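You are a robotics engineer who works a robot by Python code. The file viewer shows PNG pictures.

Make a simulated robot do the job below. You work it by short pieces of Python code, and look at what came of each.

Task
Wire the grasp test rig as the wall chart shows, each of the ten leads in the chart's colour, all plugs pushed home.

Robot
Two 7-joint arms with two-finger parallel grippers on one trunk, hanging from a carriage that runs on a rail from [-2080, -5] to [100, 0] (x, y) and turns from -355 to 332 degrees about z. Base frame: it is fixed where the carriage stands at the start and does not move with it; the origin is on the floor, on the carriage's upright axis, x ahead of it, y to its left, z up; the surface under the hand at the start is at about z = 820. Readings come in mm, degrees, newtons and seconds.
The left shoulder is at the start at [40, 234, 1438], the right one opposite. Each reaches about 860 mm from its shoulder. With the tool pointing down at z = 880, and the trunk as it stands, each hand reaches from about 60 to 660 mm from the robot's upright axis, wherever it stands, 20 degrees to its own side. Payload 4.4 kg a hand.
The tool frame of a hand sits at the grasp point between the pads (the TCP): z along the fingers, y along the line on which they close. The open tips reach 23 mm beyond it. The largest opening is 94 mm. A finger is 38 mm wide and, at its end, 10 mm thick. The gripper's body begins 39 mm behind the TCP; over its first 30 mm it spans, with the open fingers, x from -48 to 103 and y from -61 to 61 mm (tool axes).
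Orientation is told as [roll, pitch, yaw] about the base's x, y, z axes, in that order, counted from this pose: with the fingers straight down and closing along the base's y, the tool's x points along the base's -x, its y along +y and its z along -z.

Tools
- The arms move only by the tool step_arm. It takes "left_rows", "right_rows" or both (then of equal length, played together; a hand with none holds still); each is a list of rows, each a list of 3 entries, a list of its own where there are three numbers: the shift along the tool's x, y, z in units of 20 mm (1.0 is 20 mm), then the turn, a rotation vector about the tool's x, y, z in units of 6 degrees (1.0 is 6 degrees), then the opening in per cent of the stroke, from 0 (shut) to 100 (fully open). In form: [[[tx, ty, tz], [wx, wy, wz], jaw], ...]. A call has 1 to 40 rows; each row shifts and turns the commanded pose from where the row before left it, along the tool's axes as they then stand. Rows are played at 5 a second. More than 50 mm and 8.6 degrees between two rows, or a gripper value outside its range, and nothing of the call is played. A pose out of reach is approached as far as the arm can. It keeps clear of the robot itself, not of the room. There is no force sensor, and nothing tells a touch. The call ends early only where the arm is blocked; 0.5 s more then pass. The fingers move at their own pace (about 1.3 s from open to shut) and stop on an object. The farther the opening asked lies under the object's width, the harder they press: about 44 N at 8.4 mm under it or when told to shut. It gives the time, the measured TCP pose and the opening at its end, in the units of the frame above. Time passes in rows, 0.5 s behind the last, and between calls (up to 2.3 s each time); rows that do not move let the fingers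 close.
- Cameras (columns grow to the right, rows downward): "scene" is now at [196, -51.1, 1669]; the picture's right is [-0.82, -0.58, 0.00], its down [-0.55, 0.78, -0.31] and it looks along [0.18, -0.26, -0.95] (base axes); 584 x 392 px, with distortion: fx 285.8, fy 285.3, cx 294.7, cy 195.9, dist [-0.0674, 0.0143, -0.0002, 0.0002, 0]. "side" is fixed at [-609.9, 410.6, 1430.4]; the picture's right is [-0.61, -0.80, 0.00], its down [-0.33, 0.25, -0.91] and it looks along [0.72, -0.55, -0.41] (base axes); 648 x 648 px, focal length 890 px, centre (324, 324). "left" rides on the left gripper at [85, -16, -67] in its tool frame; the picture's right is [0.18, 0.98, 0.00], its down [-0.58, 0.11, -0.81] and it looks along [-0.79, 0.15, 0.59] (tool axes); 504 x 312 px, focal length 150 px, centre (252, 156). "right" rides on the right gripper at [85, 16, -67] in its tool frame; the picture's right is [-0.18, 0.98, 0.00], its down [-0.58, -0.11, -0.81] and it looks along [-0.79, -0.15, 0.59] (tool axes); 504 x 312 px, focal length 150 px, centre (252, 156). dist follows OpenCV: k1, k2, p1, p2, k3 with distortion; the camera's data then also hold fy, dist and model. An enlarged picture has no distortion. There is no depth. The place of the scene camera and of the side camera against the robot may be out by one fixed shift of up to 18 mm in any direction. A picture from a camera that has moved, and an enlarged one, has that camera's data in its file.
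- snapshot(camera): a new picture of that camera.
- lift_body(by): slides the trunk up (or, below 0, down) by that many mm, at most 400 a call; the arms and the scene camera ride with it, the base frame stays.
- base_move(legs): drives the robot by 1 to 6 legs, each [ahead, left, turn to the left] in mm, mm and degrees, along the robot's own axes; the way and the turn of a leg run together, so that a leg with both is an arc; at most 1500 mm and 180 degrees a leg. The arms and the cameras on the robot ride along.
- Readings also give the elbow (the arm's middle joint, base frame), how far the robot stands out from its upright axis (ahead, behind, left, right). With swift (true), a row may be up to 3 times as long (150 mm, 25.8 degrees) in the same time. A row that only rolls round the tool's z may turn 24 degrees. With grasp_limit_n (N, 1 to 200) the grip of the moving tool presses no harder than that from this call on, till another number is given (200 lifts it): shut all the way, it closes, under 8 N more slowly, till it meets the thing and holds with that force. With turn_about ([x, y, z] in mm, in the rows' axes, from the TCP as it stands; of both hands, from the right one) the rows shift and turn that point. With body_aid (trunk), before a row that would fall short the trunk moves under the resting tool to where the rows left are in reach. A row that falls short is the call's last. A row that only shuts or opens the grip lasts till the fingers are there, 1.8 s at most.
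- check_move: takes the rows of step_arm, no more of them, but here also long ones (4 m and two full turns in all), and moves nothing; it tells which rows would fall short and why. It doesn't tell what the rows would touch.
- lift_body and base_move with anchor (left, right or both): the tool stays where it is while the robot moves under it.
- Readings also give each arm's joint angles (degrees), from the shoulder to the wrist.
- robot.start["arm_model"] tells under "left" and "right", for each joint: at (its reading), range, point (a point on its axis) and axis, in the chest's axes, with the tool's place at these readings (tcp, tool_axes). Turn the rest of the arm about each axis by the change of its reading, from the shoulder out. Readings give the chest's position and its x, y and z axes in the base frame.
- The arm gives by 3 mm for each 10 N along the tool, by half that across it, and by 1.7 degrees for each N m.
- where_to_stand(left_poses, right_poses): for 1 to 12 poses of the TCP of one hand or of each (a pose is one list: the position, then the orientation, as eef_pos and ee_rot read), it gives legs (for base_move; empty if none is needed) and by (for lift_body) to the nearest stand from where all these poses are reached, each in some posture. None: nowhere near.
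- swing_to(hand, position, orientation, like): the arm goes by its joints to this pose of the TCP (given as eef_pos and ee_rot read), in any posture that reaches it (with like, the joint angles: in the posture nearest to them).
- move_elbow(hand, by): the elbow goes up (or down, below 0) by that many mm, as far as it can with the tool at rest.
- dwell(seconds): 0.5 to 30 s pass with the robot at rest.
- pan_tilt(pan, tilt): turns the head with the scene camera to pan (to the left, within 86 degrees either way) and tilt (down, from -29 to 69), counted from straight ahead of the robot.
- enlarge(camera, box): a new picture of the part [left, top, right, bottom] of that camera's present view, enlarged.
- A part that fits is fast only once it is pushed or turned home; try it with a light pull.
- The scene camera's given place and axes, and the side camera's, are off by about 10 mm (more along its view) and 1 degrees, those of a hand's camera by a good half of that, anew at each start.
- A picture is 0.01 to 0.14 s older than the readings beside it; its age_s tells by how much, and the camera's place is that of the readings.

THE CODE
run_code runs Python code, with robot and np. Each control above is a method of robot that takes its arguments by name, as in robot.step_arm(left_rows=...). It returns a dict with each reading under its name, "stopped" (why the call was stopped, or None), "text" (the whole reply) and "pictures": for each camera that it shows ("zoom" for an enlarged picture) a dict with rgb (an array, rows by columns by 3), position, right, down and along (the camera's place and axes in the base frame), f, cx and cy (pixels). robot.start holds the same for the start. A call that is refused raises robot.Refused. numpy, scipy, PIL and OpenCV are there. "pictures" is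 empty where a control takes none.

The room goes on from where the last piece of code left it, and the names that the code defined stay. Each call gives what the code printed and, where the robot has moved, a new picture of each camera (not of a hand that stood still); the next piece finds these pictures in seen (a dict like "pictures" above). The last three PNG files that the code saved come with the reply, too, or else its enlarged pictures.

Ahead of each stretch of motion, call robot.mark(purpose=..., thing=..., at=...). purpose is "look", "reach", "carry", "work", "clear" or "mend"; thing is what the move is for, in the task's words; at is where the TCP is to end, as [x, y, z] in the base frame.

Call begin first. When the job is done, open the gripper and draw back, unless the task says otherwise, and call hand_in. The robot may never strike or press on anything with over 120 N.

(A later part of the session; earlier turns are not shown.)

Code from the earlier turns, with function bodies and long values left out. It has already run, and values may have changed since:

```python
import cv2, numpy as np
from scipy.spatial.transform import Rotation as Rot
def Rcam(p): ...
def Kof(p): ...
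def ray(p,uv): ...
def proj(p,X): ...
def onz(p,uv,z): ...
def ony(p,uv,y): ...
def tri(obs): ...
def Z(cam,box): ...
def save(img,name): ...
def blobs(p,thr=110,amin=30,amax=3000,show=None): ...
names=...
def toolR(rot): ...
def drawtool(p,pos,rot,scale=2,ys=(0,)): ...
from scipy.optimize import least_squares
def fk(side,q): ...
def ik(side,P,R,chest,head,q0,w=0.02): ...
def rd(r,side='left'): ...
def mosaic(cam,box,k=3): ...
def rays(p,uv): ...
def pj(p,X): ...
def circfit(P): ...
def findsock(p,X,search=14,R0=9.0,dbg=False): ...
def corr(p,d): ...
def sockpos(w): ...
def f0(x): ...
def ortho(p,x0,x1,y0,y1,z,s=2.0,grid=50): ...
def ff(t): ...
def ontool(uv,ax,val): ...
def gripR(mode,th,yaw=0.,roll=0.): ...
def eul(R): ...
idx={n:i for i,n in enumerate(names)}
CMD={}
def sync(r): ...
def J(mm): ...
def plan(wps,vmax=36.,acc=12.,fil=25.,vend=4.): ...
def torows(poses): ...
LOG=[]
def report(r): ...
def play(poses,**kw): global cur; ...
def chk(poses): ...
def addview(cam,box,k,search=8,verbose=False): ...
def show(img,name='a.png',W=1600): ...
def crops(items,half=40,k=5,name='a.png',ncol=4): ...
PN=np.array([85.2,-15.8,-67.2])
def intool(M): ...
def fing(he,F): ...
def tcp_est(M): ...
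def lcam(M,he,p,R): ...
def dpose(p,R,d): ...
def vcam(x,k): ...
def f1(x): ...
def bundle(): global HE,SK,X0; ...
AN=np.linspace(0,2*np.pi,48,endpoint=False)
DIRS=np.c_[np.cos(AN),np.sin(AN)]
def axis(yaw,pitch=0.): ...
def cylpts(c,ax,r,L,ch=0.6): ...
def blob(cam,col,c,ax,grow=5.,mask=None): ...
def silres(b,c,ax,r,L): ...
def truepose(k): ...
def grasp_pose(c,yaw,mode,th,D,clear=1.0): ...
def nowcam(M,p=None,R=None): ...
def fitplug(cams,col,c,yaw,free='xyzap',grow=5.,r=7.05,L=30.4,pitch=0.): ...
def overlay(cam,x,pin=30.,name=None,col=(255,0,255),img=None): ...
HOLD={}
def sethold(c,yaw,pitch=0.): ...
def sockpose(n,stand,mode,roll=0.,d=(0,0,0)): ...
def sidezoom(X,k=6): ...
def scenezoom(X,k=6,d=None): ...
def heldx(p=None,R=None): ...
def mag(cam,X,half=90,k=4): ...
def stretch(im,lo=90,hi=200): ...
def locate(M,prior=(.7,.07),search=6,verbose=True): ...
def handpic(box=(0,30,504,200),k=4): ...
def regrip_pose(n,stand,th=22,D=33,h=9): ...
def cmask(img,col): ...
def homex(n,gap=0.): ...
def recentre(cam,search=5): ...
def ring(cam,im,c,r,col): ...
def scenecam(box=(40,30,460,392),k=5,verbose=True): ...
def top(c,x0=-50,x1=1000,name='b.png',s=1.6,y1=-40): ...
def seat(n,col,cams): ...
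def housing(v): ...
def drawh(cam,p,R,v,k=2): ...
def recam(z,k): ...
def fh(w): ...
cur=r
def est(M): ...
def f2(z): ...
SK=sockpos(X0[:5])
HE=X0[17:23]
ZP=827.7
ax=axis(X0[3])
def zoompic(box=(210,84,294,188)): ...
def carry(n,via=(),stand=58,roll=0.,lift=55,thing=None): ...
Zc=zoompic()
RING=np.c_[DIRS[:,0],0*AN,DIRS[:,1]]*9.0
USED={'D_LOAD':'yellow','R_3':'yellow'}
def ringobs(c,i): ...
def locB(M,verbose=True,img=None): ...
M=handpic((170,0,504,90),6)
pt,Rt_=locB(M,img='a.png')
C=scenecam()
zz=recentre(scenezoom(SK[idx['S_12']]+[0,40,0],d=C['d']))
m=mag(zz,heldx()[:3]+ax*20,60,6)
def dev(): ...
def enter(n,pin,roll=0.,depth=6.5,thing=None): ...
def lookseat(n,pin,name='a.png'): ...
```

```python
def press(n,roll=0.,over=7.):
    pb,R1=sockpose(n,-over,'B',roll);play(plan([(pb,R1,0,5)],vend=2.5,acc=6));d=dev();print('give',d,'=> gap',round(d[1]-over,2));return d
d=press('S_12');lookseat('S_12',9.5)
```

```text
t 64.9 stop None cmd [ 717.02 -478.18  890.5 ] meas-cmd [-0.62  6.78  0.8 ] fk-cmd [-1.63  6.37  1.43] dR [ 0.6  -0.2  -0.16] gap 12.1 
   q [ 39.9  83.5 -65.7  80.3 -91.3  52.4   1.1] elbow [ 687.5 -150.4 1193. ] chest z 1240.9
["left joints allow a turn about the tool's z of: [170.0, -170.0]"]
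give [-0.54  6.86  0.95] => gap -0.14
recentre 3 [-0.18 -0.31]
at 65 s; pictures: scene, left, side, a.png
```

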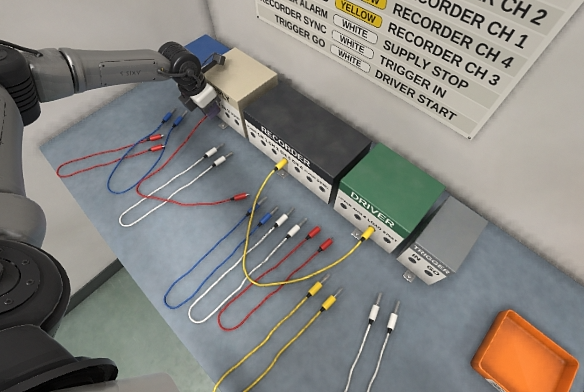

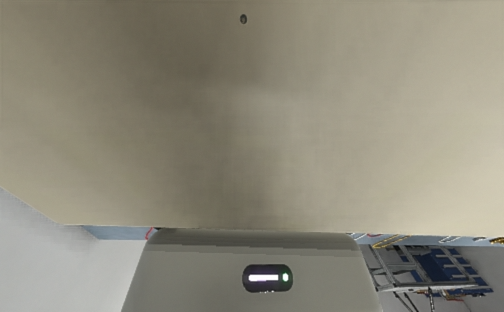

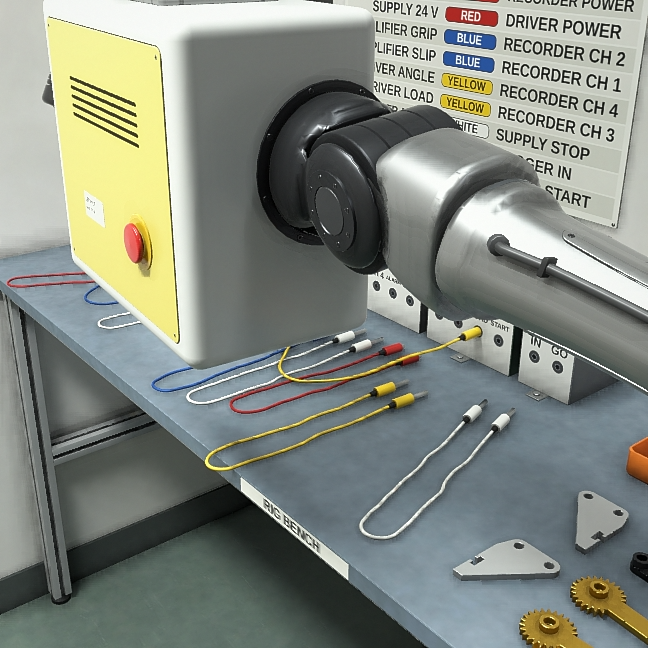

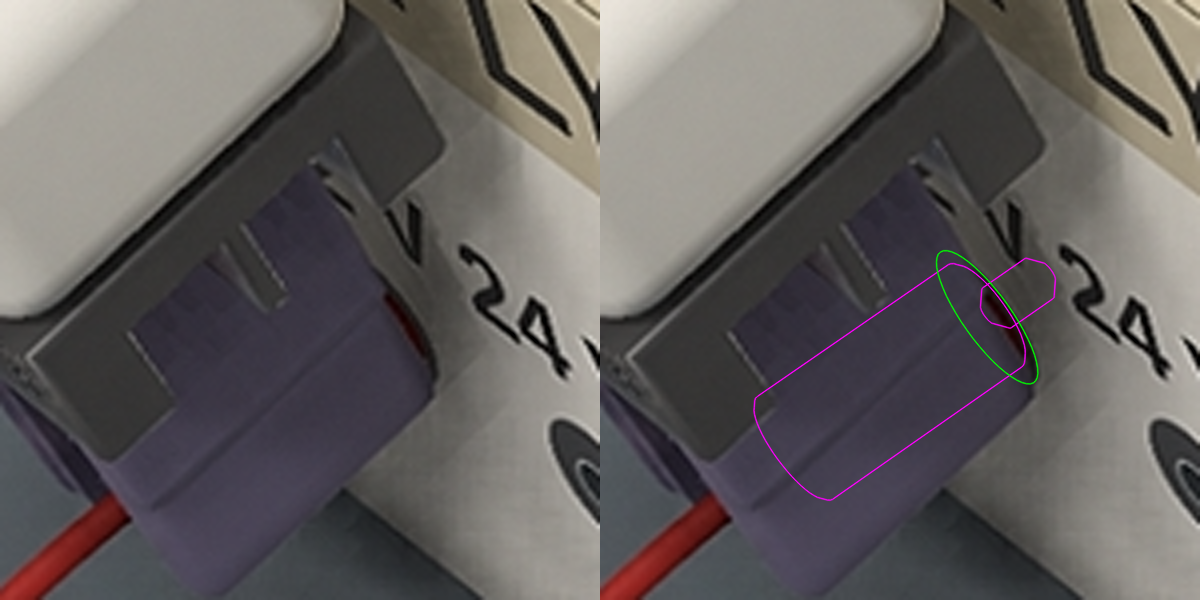

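```python
def pull(n,roll=0.,back=1.3):
    a=CMD['p']+dev();pb,R1=sockpose(n,back+GAP,'B',roll);play(plan([(pb,R1,0,5)],vend=3,acc=6));b=CMD['p']+dev();print('moved on pull',b-a);return b-a
GAP=d[1]-7;pull('S_12');USED['S_12']='red'
C=scenecam();top(C)
x,e=fitplug([C],'red',(478,-362,ZP),-40,'xya',grow=14);print(x,e)
```

```text
t 65.6 stop None cmd [ 717.01 -470.02  890.5 ] meas-cmd [-0.81 -1.18  0.5 ] fk-cmd [-0.74 -1.36 -0.61] dR [ 0.   -0.29  0.06] gap 12.1 
   q [ 39.3  84.1 -65.9  81.1 -91.4  51.1   1.7] elbow [ 692.1 -146.1 1192.7] chest z 1238.9
["left joints allow a turn about the tool's z of: [170.0, -170.0]"]
moved on pull [-0.05  0.3  -1.06]
scene 13 [-0.49 -0.16  0.82 -0.01 -0.03  0.01]
[ 479.43 -363.31  827.7   -28.68    0.  ] [0.25]
at 66 s; pictures: scene, side, b.png
```

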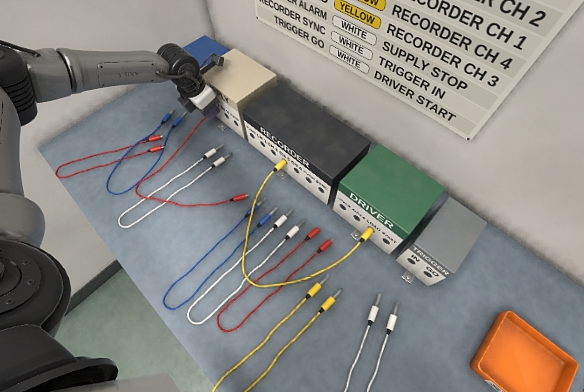

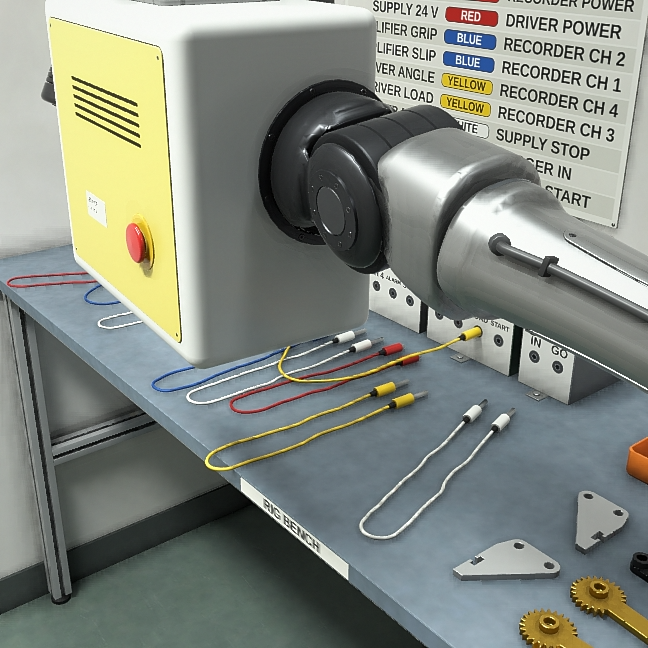

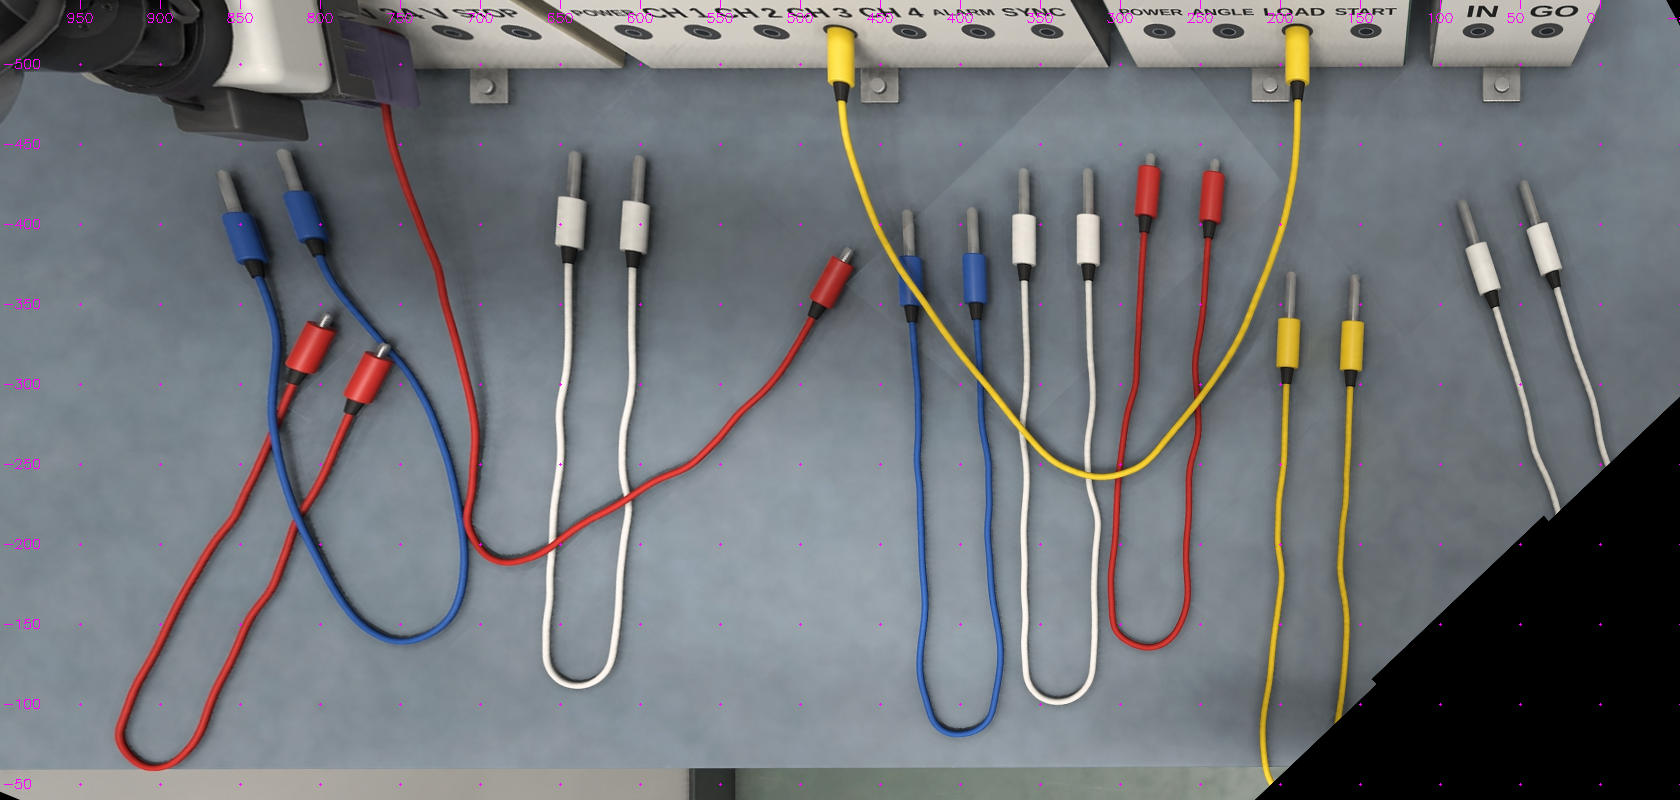

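```python
def goto_pick(x,thing,th=12,D=26,op=25,via=(),leave=True,stop=0.,side=None,hz=45,clear=1.0,roll=0.,vmax=38):
    "let go of the seated plug, rise, and go round the next plug"
    g,Rg=grasp_pose(x[:3],x[3],'B',th,D,clear);p0,R0=CMD['p'].copy(),CMD['R'].copy();pre=[];W=[]
    if leave:
        CMD['jaw']=J(22);pre=[(p0,R0,J(22))];up=-R0[:,2]
        W=[(p0+up*30+[0,8,0],R0,J(22),14),(p0+up*42+[0,62,0],R0,J(op),28)]
    W+=[(np.array(v,float),Rg,J(op)) for v in via]
    if side is None: W+=[(g+[0,0,hz],Rg,J(op))]
    else:
        o=Rg[:,1]*0+np.cross([0,0,1.],axis(x[3]))*side[0]
        W+=[(g+o+[0,0,hz+10],Rg,J(op)),(g+o+[0,0,side[1]],Rg,J(op),14),(g+[0,0,side[1]],Rg,J(op),8)]
    if stop: W[-1]=(g+[0,0,stop],)+W[-1][1:]
    else: W+=[(g,Rg,J(op),9)]
    ps=pre+plan(W,fil=22 if side is None else 14,vend=3,vmax=vmax)
    t=robot.check_move(left_rows=torows(ps))['text']
    assert 'every row is in reach' in t,t
    robot.mark(purpose='reach',thing=thing,at=g.round().tolist());play(ps)
def precheck(x,col,pin,name='a.png'):
    Za=zoompic();p=CMD['p']+dev();c1=nowcam(Za,p);y,e=fitplug([c1],col,x[:3],x[3],'xya',r=6.95,L=30.2)
    print('plug seen at',y,e,'tool frame',CMD['R'].T@(y[:3]-p),'TCP z over plug',round(p[2]-ZP,2));overlay(c1,y,pin,name);return y,p
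def inhand(col,h0,al0=11.,pin=30.,name='b.png',th=None):
    "pose of the gripped plug from the hand picture; h0: expected height under the TCP"
    Zb=zoompic();c=nowcam(Zb);R=CMD['R'];a=R@HOLD['a'];yaw=np.degrees(np.arctan2(a[0],-a[1]));dn=np.cross(R[:,1],a);dn*=np.sign(dn@R[:,2])
    cen=lambda v:CMD['p']+a*v[0]+dn*v[1];v=np.array([al0,h0])
    an=np.degrees(np.arctan2(DIRS[:,1],DIRS[:,0]));use=(an>-140)&(an<100)
    for it in range(2):
        b=blob(c,col,cen(v),a,4. if it==0 else 2.)
        s=least_squares(lambda v:np.r_[silres(b,cen(v),a,6.95,30.2)[use]/.15/2.5,(v[1]-h0)/.4],v,loss='soft_l1',f_scale=.6);v=s.x
    HOLD['c']=R.T@(cen(v)-CMD['p']);HOLD['v']=v
    print('in hand: ahead',round(v[0],2),'below',round(v[1],2),'(expected',round(h0,2),') fit',np.percentile(np.abs(silres(b,cen(v),a,6.95,30.2)[use]),[50,90]))
    if name: show(np.hstack([Zb['rgb'],overlay(c,heldx(),pin)]),name)
    return v
def grip(col,pin,p_true,y):
    CMD['jaw']=0.;play([(CMD['p'],CMD['R'],0.)])
    a=CMD['R'].T@axis(y[3]);a[1]=0;HOLD['a']=a/np.linalg.norm(a)
    h=(p_true[2]+CMD['p'][2]+dev()[2])/2-ZP
    return inhand(col,h,(y[:3]-p_true)@axis(y[3]),pin)
print(HOLD['c'])
goto_pick(x,'red lead, second plug')
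y,ptrue=precheck(x,'red',9.5)
assert abs((CMD['R'].T@(y[:3]-ptrue))[1])<3
grip('red',9.5,ptrue,y)
```

```text
[ 7.98 -0.   21.94]
t 70.3 stop None cmd [ 484.71 -353.66  848.15] meas-cmd [-0.41  0.86 -2.25] fk-cmd [-0.79  0.95 -2.05] dR [ 0.39 -0.33  0.1 ] gap 25.0 
   q [  27.8   84.7  -70.2  122.8 -126.3   48.1   25.8] elbow [ 690.8 -133.2 1186.9] chest z 1239.0
["left joints allow a turn about the tool's z of: [200.0, -140.0]"]
plug seen at [ 478.85 -363.44  827.7   -29.3     0.  ] [0.19] tool frame [ 7.76 -0.15 20.74] TCP z over plug 18.68
t 71.3 stop None cmd [ 484.71 -353.66  848.15] meas-cmd [-0.41  0.96 -2.25] fk-cmd [-0.93  1.05 -2.09] dR [ 0.39 -0.33  0.1 ] gap 12.0 
   q [  27.8   84.7  -70.2  122.8 -126.3   48.1   25.8] elbow [ 690.8 -133.2 1186.9] chest z 1239.0
["left joints allow a turn about the tool's z of: [200.0, -140.0]"]
in hand: ahead 12.43 below 17.6 (expected 18.67 ) fit [0.18 0.5 ]
at 71 s; pictures: scene, left, side, a.png, b.png
```

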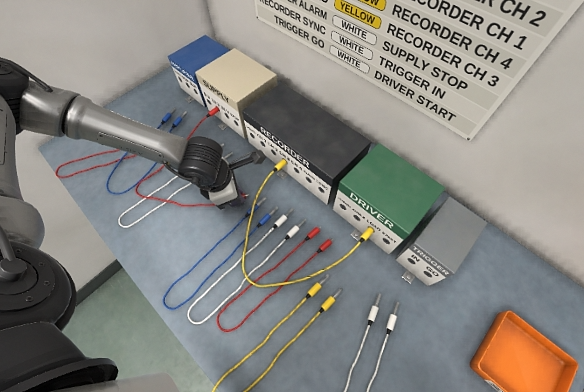

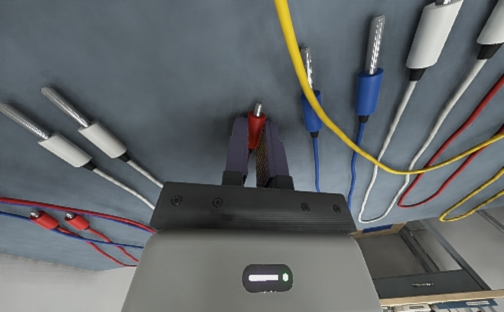

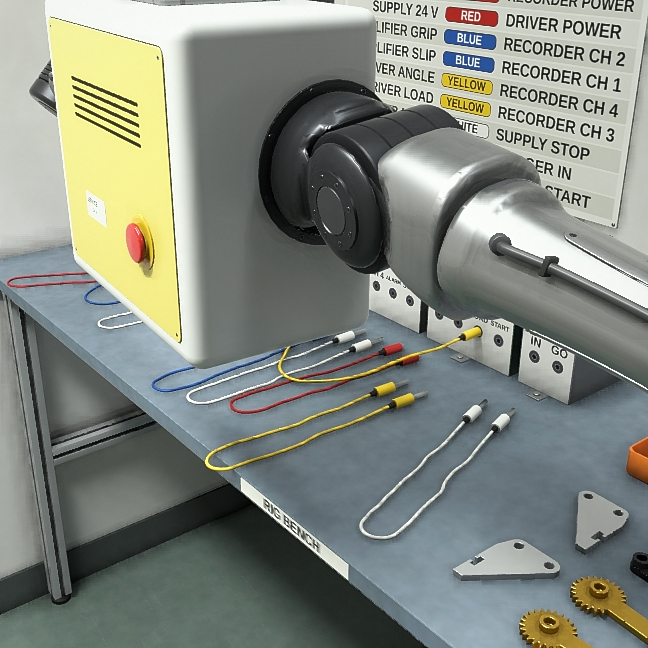

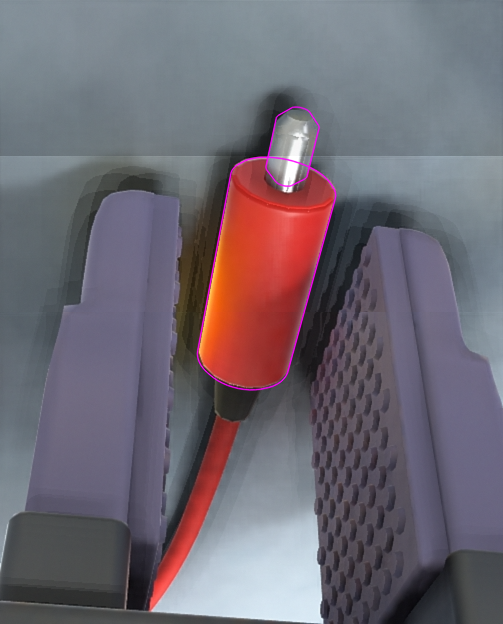

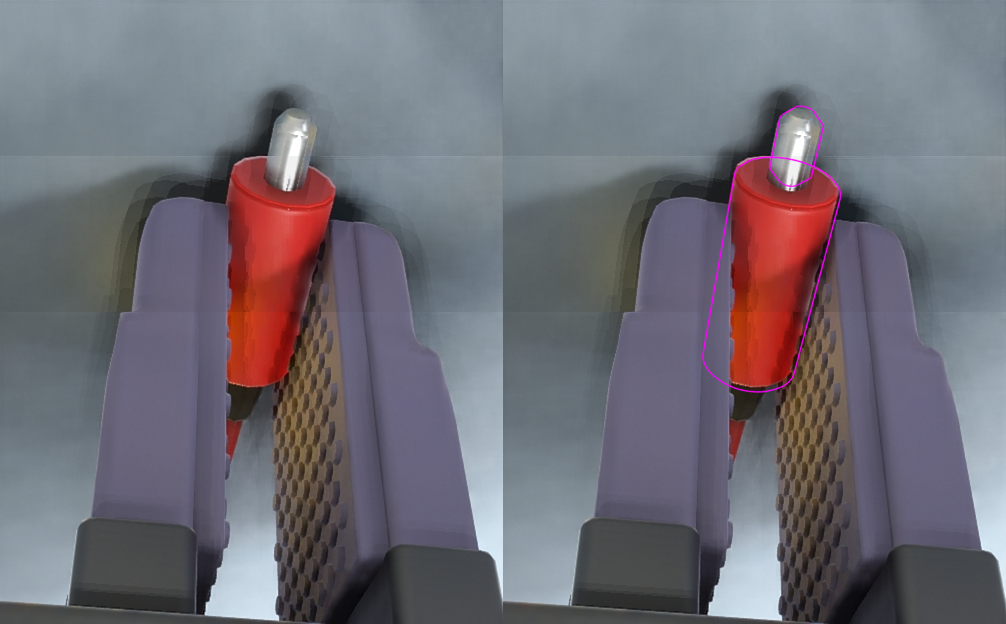

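```python
def inhand(col,h0,al0=11.,pin=30.,name='b.png',sh=.25):
    Zb=zoompic();c=nowcam(Zb);R=CMD['R'];a=R@HOLD['a'];dn=np.cross(R[:,1],a);dn*=np.sign(dn@R[:,2])
    cen=lambda v:CMD['p']+a*v[0]+dn*v[1]+R[:,1]*v[2];v=np.array([al0,h0,-.2])
    an=np.degrees(np.arctan2(DIRS[:,1],DIRS[:,0]));use=((an>-140)&(an<-5))|((an>65)&(an<100))
    for it in range(2):
        b=blob(c,col,cen(v),a,3. if it==0 else 1.5)
        s=least_squares(lambda v:np.r_[silres(b,cen(v),a,6.95,30.2)[use]/.15/3,(v[1]-h0)/sh,(v[2]+.2)/.4],v,loss='soft_l1',f_scale=.6);v=s.x
    HOLD['c']=R.T@(cen(v)-CMD['p']);HOLD['v']=v
    print('in hand: ahead, below, side',v,'(expected below',round(h0,2),') fit',np.percentile(np.abs(silres(b,cen(v),a,6.95,30.2)[use]),[50,90]))
    if name: show(np.hstack([Zb['rgb'],overlay(c,heldx(),pin)]),name)
    return v
def overlay(cam,x,pin=30.,name=None,col=(255,0,255),img=None):
    im=cam['rgb'].copy() if img is None else img;a=axis(x[3],x[4])
    for c,r,L,ch in ((x[:3],6.95,30.2,.6),(x[:3]+a*(15+pin/2),3.15 if pin>20 else 2.7,pin,1.3)):
        h=cv2.convexHull((pj(cam,cylpts(c,a,r,L,ch))-.5).astype(np.float32));cv2.polylines(im,[np.round(h*8).astype(np.int32)],True,col,1,cv2.LINE_AA,3)
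    if name: show(im,name)
    return im
inhand('red',18.8,12,9.5)
CMD['p']=CMD['p']+[-.3,.5,-1.2]
carry('R_PWR',via=[(530,-372,915)],thing='red lead, second plug, to RECORDER POWER')
def aim(n,col,pin):
    global pt,Rt_
    M=handpic((150,0,504,100),6);pt,Rt_=locB(M,img='a.png');v0=HOLD['v'].copy();inhand(col,v0[1],v0[0],pin)
    z=recentre(scenezoom(heldx()[:3]+ax*25,d=C['d'])) if SK[idx[n]][0]>400 else recentre(sidezoom(heldx()[:3]+ax*35))
    m=mag(z,heldx()[:3]+ax*(10+pin/2),*((60,5) if SK[idx[n]][0]>400 else (100,3)));show(np.hstack([m['rgb'],overlay(m,heldx(pt,Rt_),pin)]),'c.png')
aim('R_PWR','red',9.5)
```

```text
in hand: ahead, below, side [12.01 18.69  0.01] (expected below 18.8 ) fit [0.12 0.38]
t 74.7 stop None cmd [ 571.77 -413.8   889.39] meas-cmd [-0.67  0.5  -1.49] fk-cmd [-0.58  0.16 -0.54] dR [ 0.   -0.1  -0.18] gap 12.0 
   q [  31.6   88.2  -63.9  112.  -113.3   51.2   37. ] elbow [ 694.8 -126.8 1213.1] chest z 1239.0
["left joints allow a turn about the tool's z of: [210.0, -130.0]"]
locB ['R_PWR', 'R_1', 'R_2'] [] true-cmd [ 0.52 -0.23 -0.16] [ 0.06 -0.19 -0.16] true-read [ 0.58 -0.61  0.35] +- [0.09 0.04 0.17] res [-0.2 -0.3  0.1 -0.   0.   0.3]
in hand: ahead, below, side [12.1  18.7  -0.12] (expected below 18.69 ) fit [0.09 0.28]
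recentre 4 [-0.12 -0.02]
at 75 s; pictures: scene, left, side, a.png, b.png, c.png
```

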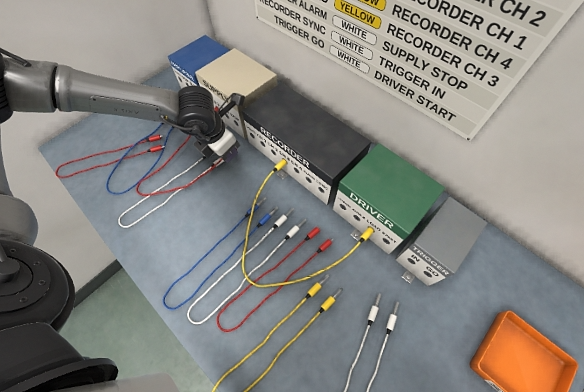

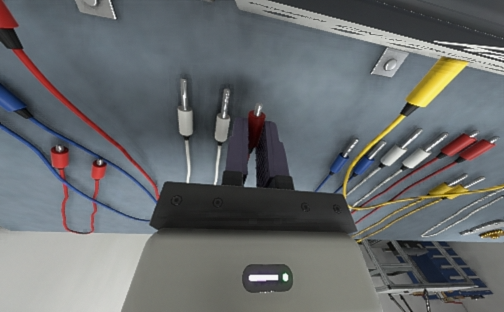

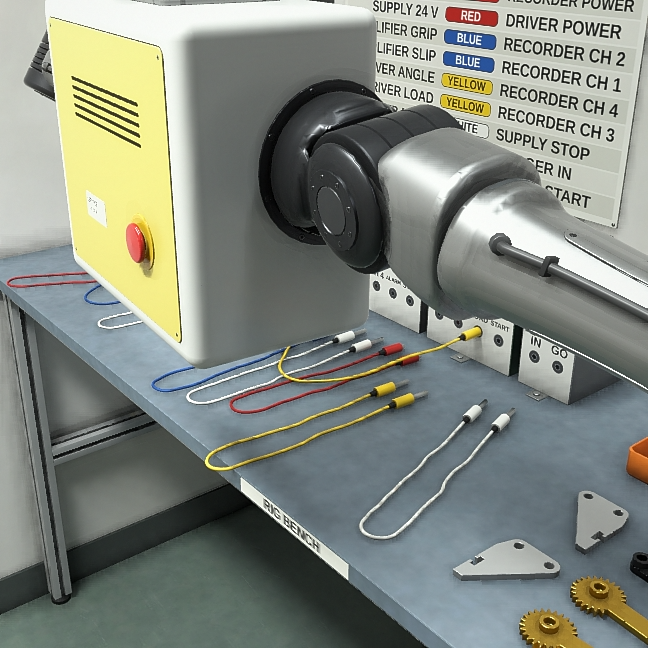

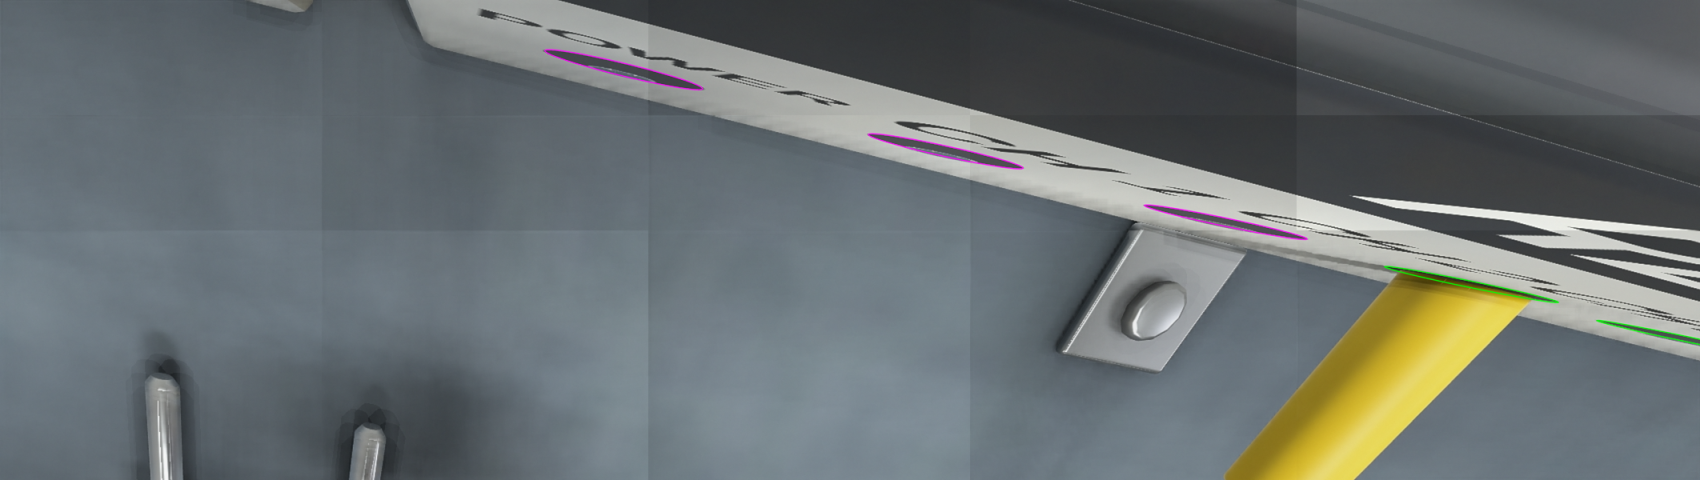

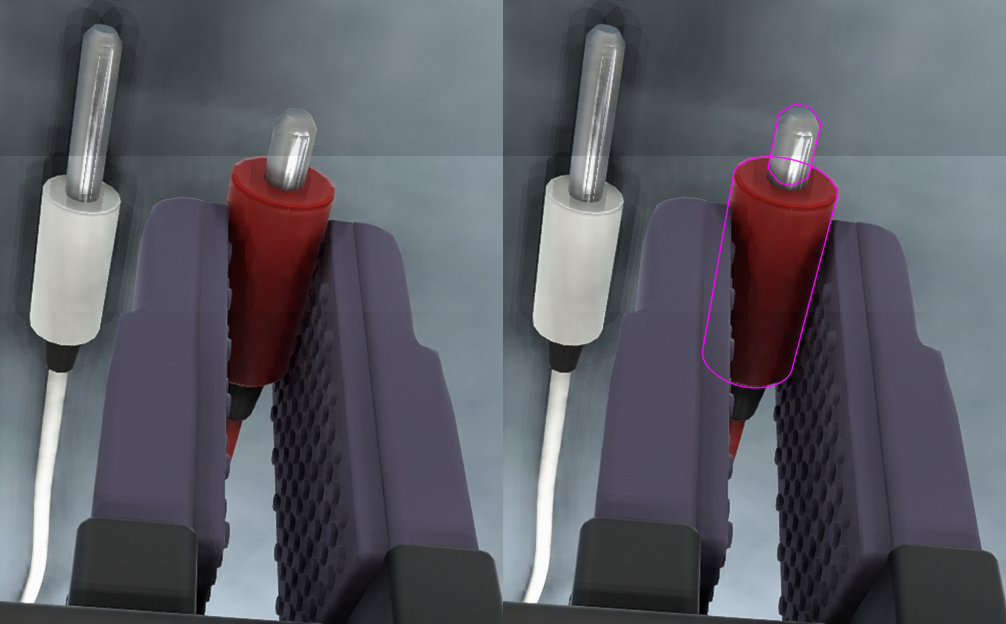

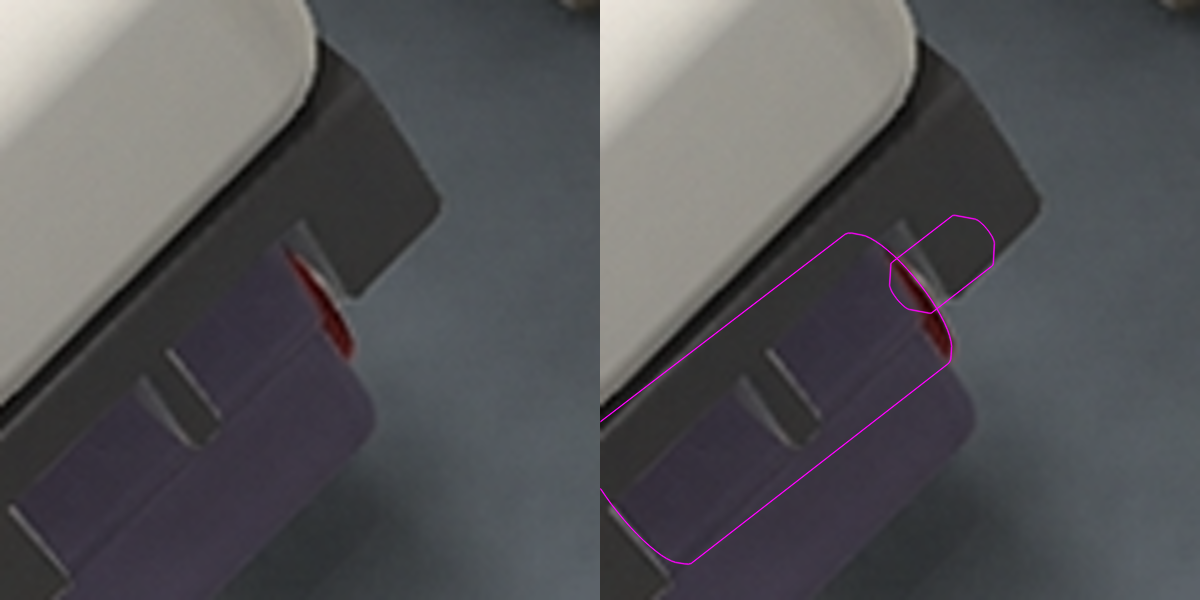

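```python
def plug_in(n,col,pin,roll=0.,thing=None):
    global GAP
    CMD['p'],CMD['R']=pt.copy(),Rt_.copy()
    d=enter(n,pin,roll,thing=thing)
    if d[1]>4.6 or abs(d[0])>2 or abs(d[2])>2.2: lookseat(n,pin);print('BLOCKED?');return False
    d=press(n,roll);GAP=d[1]-7;lookseat(n,pin)
    if abs(GAP)>1.1: print('CHECK GAP');return False
    m=pull(n,roll);USED[n]=col;return True
plug_in('R_PWR','red',9.5,thing='red plug into RECORDER POWER')
C=scenecam();top(C)
```

```text
t 76.9 stop None cmd [ 571.74 -468.71  889.41] meas-cmd [-0.54  1.71 -0.31] fk-cmd [-0.51  3.69 -0.34] dR [ 0.2  -0.29 -0.14] gap 12.0 
   q [  41.9   81.5  -67.8  103.6 -110.    56.9   31.8] elbow [ 683.9 -158.8 1182.5] chest z 1236.5
["left joints allow a turn about the tool's z of: [200.0, -140.0]"]
give [ 0.03  3.29 -0.44]
t 77.9 stop None cmd [ 571.76 -478.71  889.41] meas-cmd [-1.26  6.31 -0.31] fk-cmd [-0.36  6.95 -0.24] dR [ 0.6  -0.29 -0.14] gap 12.0 
   q [  42.5   80.4  -67.4  102.2 -109.6   58.    30.9] elbow [ 681.2 -161.9 1178.5] chest z 1236.6
["left joints allow a turn about the tool's z of: [200.0, -140.0]"]
give [-0.57  7.11  0.18] => gap 0.11
recentre 2 [ 0.   -0.43]
t 78.6 stop None cmd [ 571.75 -470.3   889.41] meas-cmd [-1.35 -1.8  -0.61] fk-cmd [-0.1  -1.67 -0.24] dR [-0.2  -0.29  0.06] gap 12.0 
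   q [  41.9   81.   -67.5  103.  -110.2   56.9   31.8] elbow [ 686.2 -160.3 1181.4] chest z 1236.5
["left joints allow a turn about the tool's z of: [200.0, -140.0]"]
moved on pull [ 0.7   0.19 -0.12]
scene 10 [-0.28  0.02  0.76  0.01 -0.05  0.01]
at 79 s; pictures: scene, left, side, a.png, b.png
```

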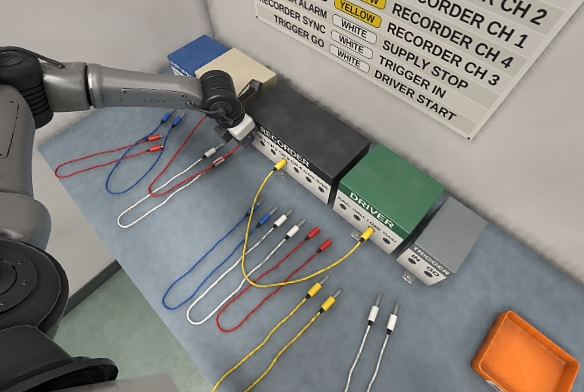

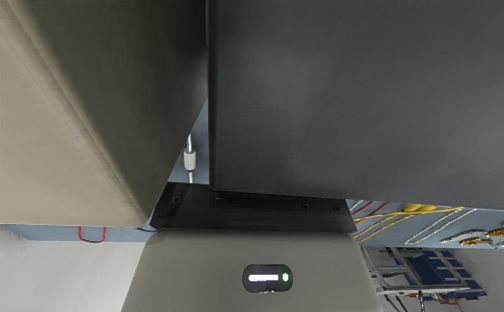

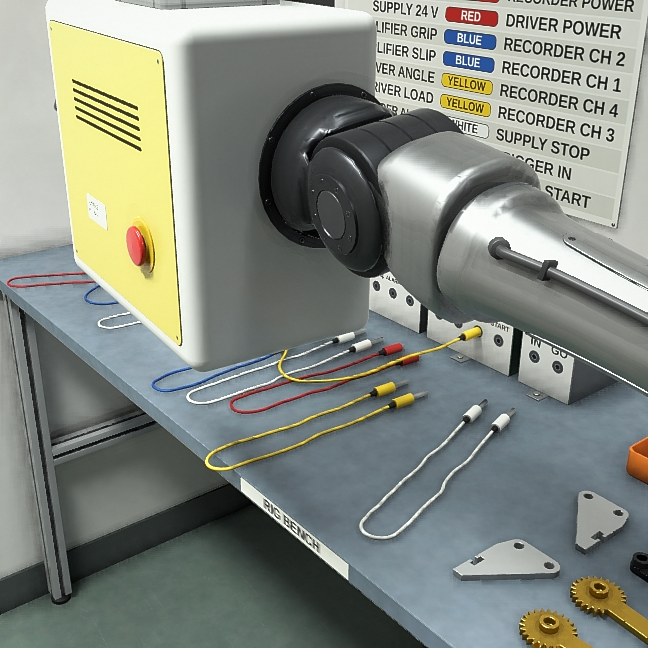

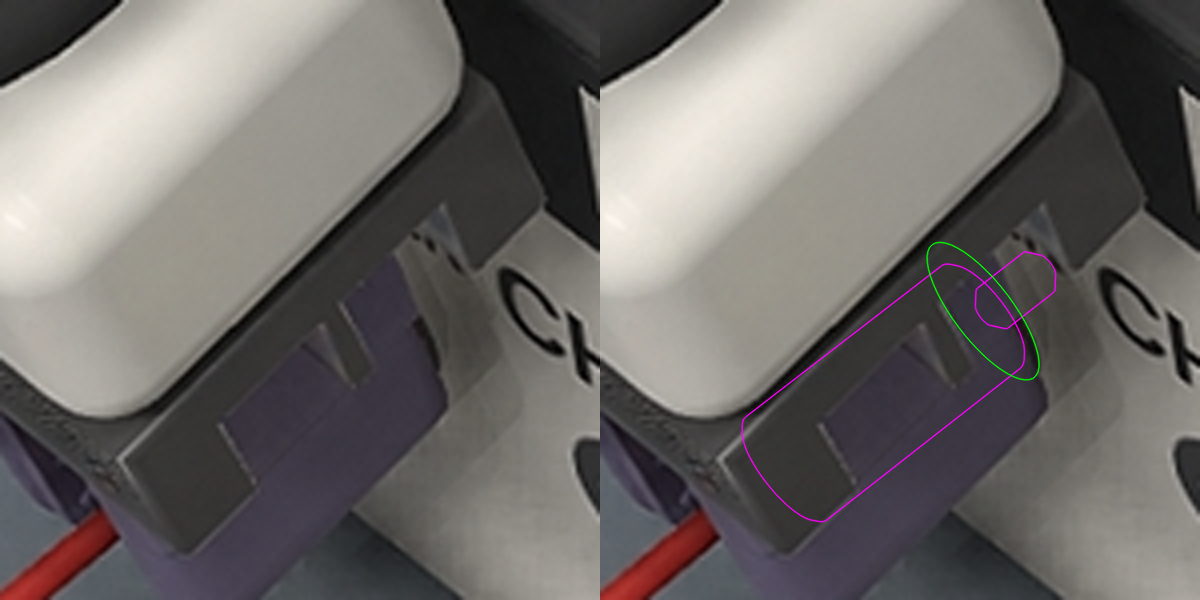

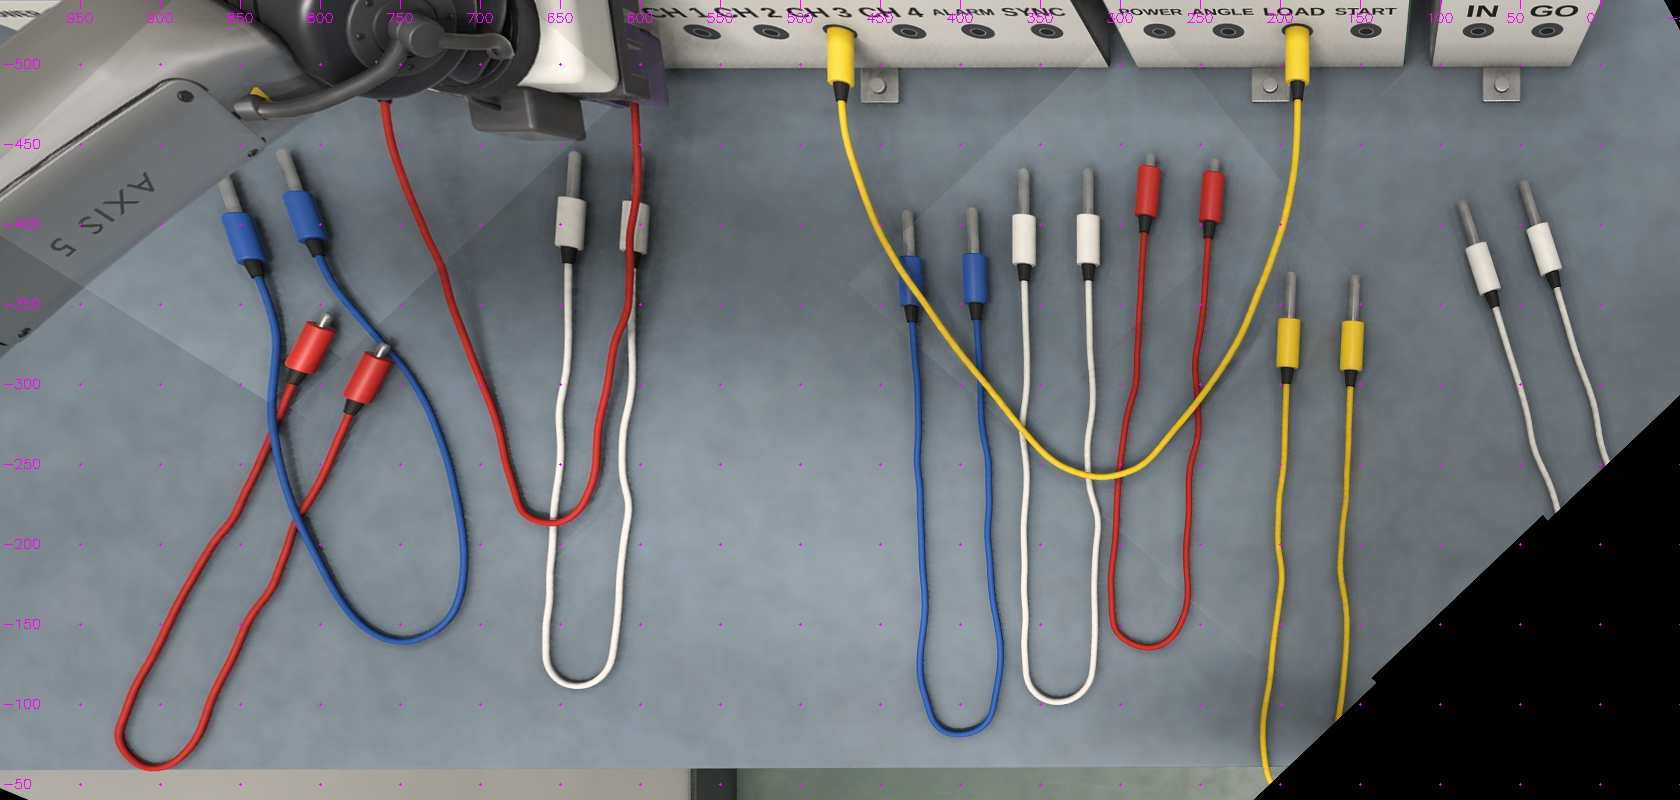

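```python
x,e=fitplug([C],'blue',(845,-390.7,ZP),22,'xya',r=6.95,L=30.2);print(x,e)
def pick(x,col,pin,thing,**kw):
    goto_pick(x,thing,**kw);y,ptrue=precheck(x,col,pin)
    t=CMD['R'].T@(y[:3]-ptrue);al=(y[:3]-ptrue)@axis(y[3])
    if abs(t[1])>3 or not(9.5<al<15) or ptrue[2]-ZP>21 or abs(y[3]-x[3])>5: print('NOT CLOSING',t,al);return False
    a=CMD['R'].T@axis(y[3]);a[1]=0;HOLD['a']=a/np.linalg.norm(a)
    CMD['jaw']=0.;play([(CMD['p'],CMD['R'],0.)])
    h=max(18.7,(ptrue[2]+CMD['p'][2]+dev()[2])/2-ZP);inhand(col,h,al,pin);return True
pick(x,'blue',30,'blue lead, first plug',via=[(740,-385,930)],clear=1.4)
```

```text
[ 845.45 -390.67  827.7    19.3     0.  ] [0.31]
t 83.6 stop None cmd [ 841.82 -380.29  848.55] meas-cmd [-0.82  0.29  0.25] fk-cmd [-1.27  0.4  -0.61] dR [-0.03  0.09  0.28] gap 25.2 
   q [ 33.   88.  -75.9  65.7 -69.4  38.9  -5.8] elbow [ 696.6 -125.4 1206.4] chest z 1236.6
["left joints allow a turn about the tool's z of: [160.0, -170.0]"]
plug seen at [ 845.46 -389.8   827.7    19.92    0.  ] [0.23] tool frame [ 6.59 -1.27 22.47] TCP z over plug 20.61
t 84.4 stop None cmd [ 841.82 -380.29  848.55] meas-cmd [-0.42  0.49  0.45] fk-cmd [-1.3   0.32 -0.53] dR [-0.03  0.09  0.28] gap 12.1 
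   q [ 33.   88.  -75.9  65.7 -69.3  38.9  -5.8] elbow [ 696.6 -125.4 1206.4] chest z 1236.6
["left joints allow a turn about the tool's z of: [160.0, -170.0]"]
in hand: ahead, below, side [11.15 20.6  -0.19] (expected below 20.69 ) fit [0.25 0.37]
at 84 s; pictures: scene, left, side, a.png, b.png
```

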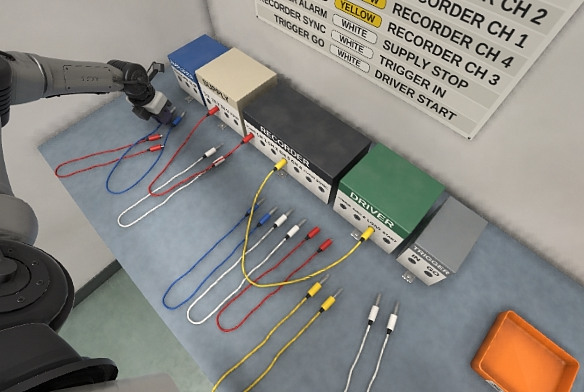

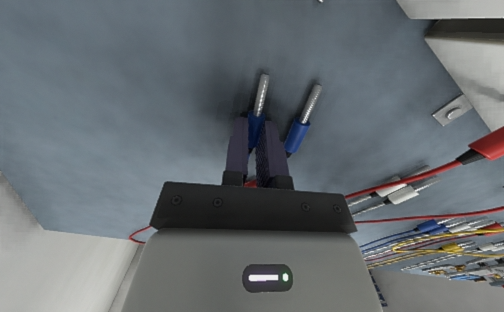

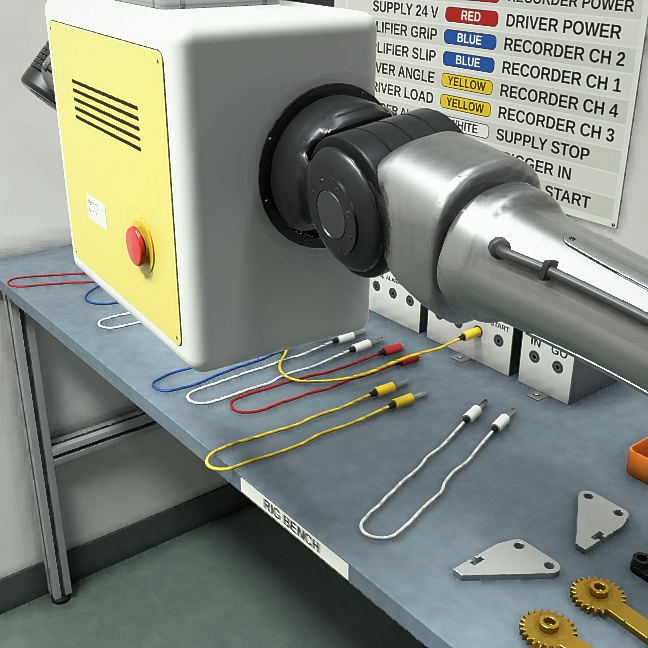

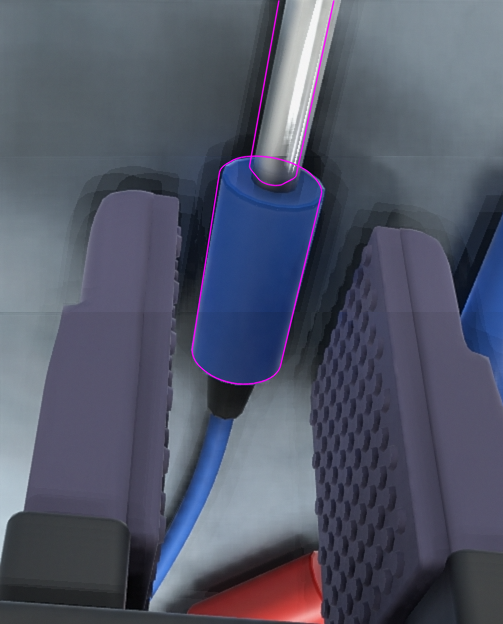

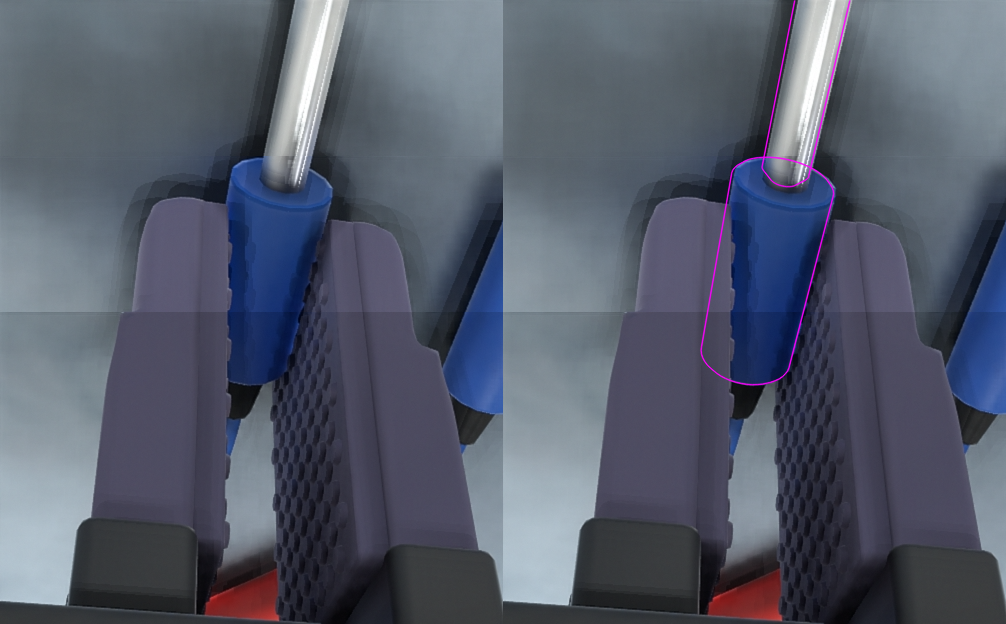

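```python
def zoompic(box=(210,66,294,188)):
    M=mosaic('left',list(box),6);M['tcp']=rd(cur);return M
CMD['p']=CMD['p']+[-.6,.3,0]
carry('R_1',via=[(770,-350,1010),(620,-340,1000),(545,-360,925)],lift=90,thing='blue lead, first plug, to RECORDER CH 1')
aim('R_1','blue',30)
```

```text
t 89.4 stop None cmd [ 531.54 -414.74  891.31] meas-cmd [-1.44 -0.36 -0.81] fk-cmd [-0.57  0.73 -0.82] dR [ 0.1   0.1  -0.12] gap 12.1 
   q [  34.9   85.2  -66.   116.2 -117.8   55.5   44.3] elbow [ 694.1 -138.8 1196.3] chest z 1240.0
["left joints allow a turn about the tool's z of: [210.0, -120.0]"]
locB ['R_1', 'R_2', 'R_4'] [] true-cmd [-0.04 -0.23 -0.43] [0.07 0.1  0.06] true-read [ 0.84 -0.75  0.09] +- [0.08 0.04 0.18] res [-0.1  0.1 -0.2  0.   0.2 -0.3]
in hand: ahead, below, side [10.63 20.69 -0.17] (expected below 20.6 ) fit [0.12 0.48]
recentre 3 [-0.2  -0.01]
at 89 s; pictures: scene, left, side, a.png, b.png, c.png
```

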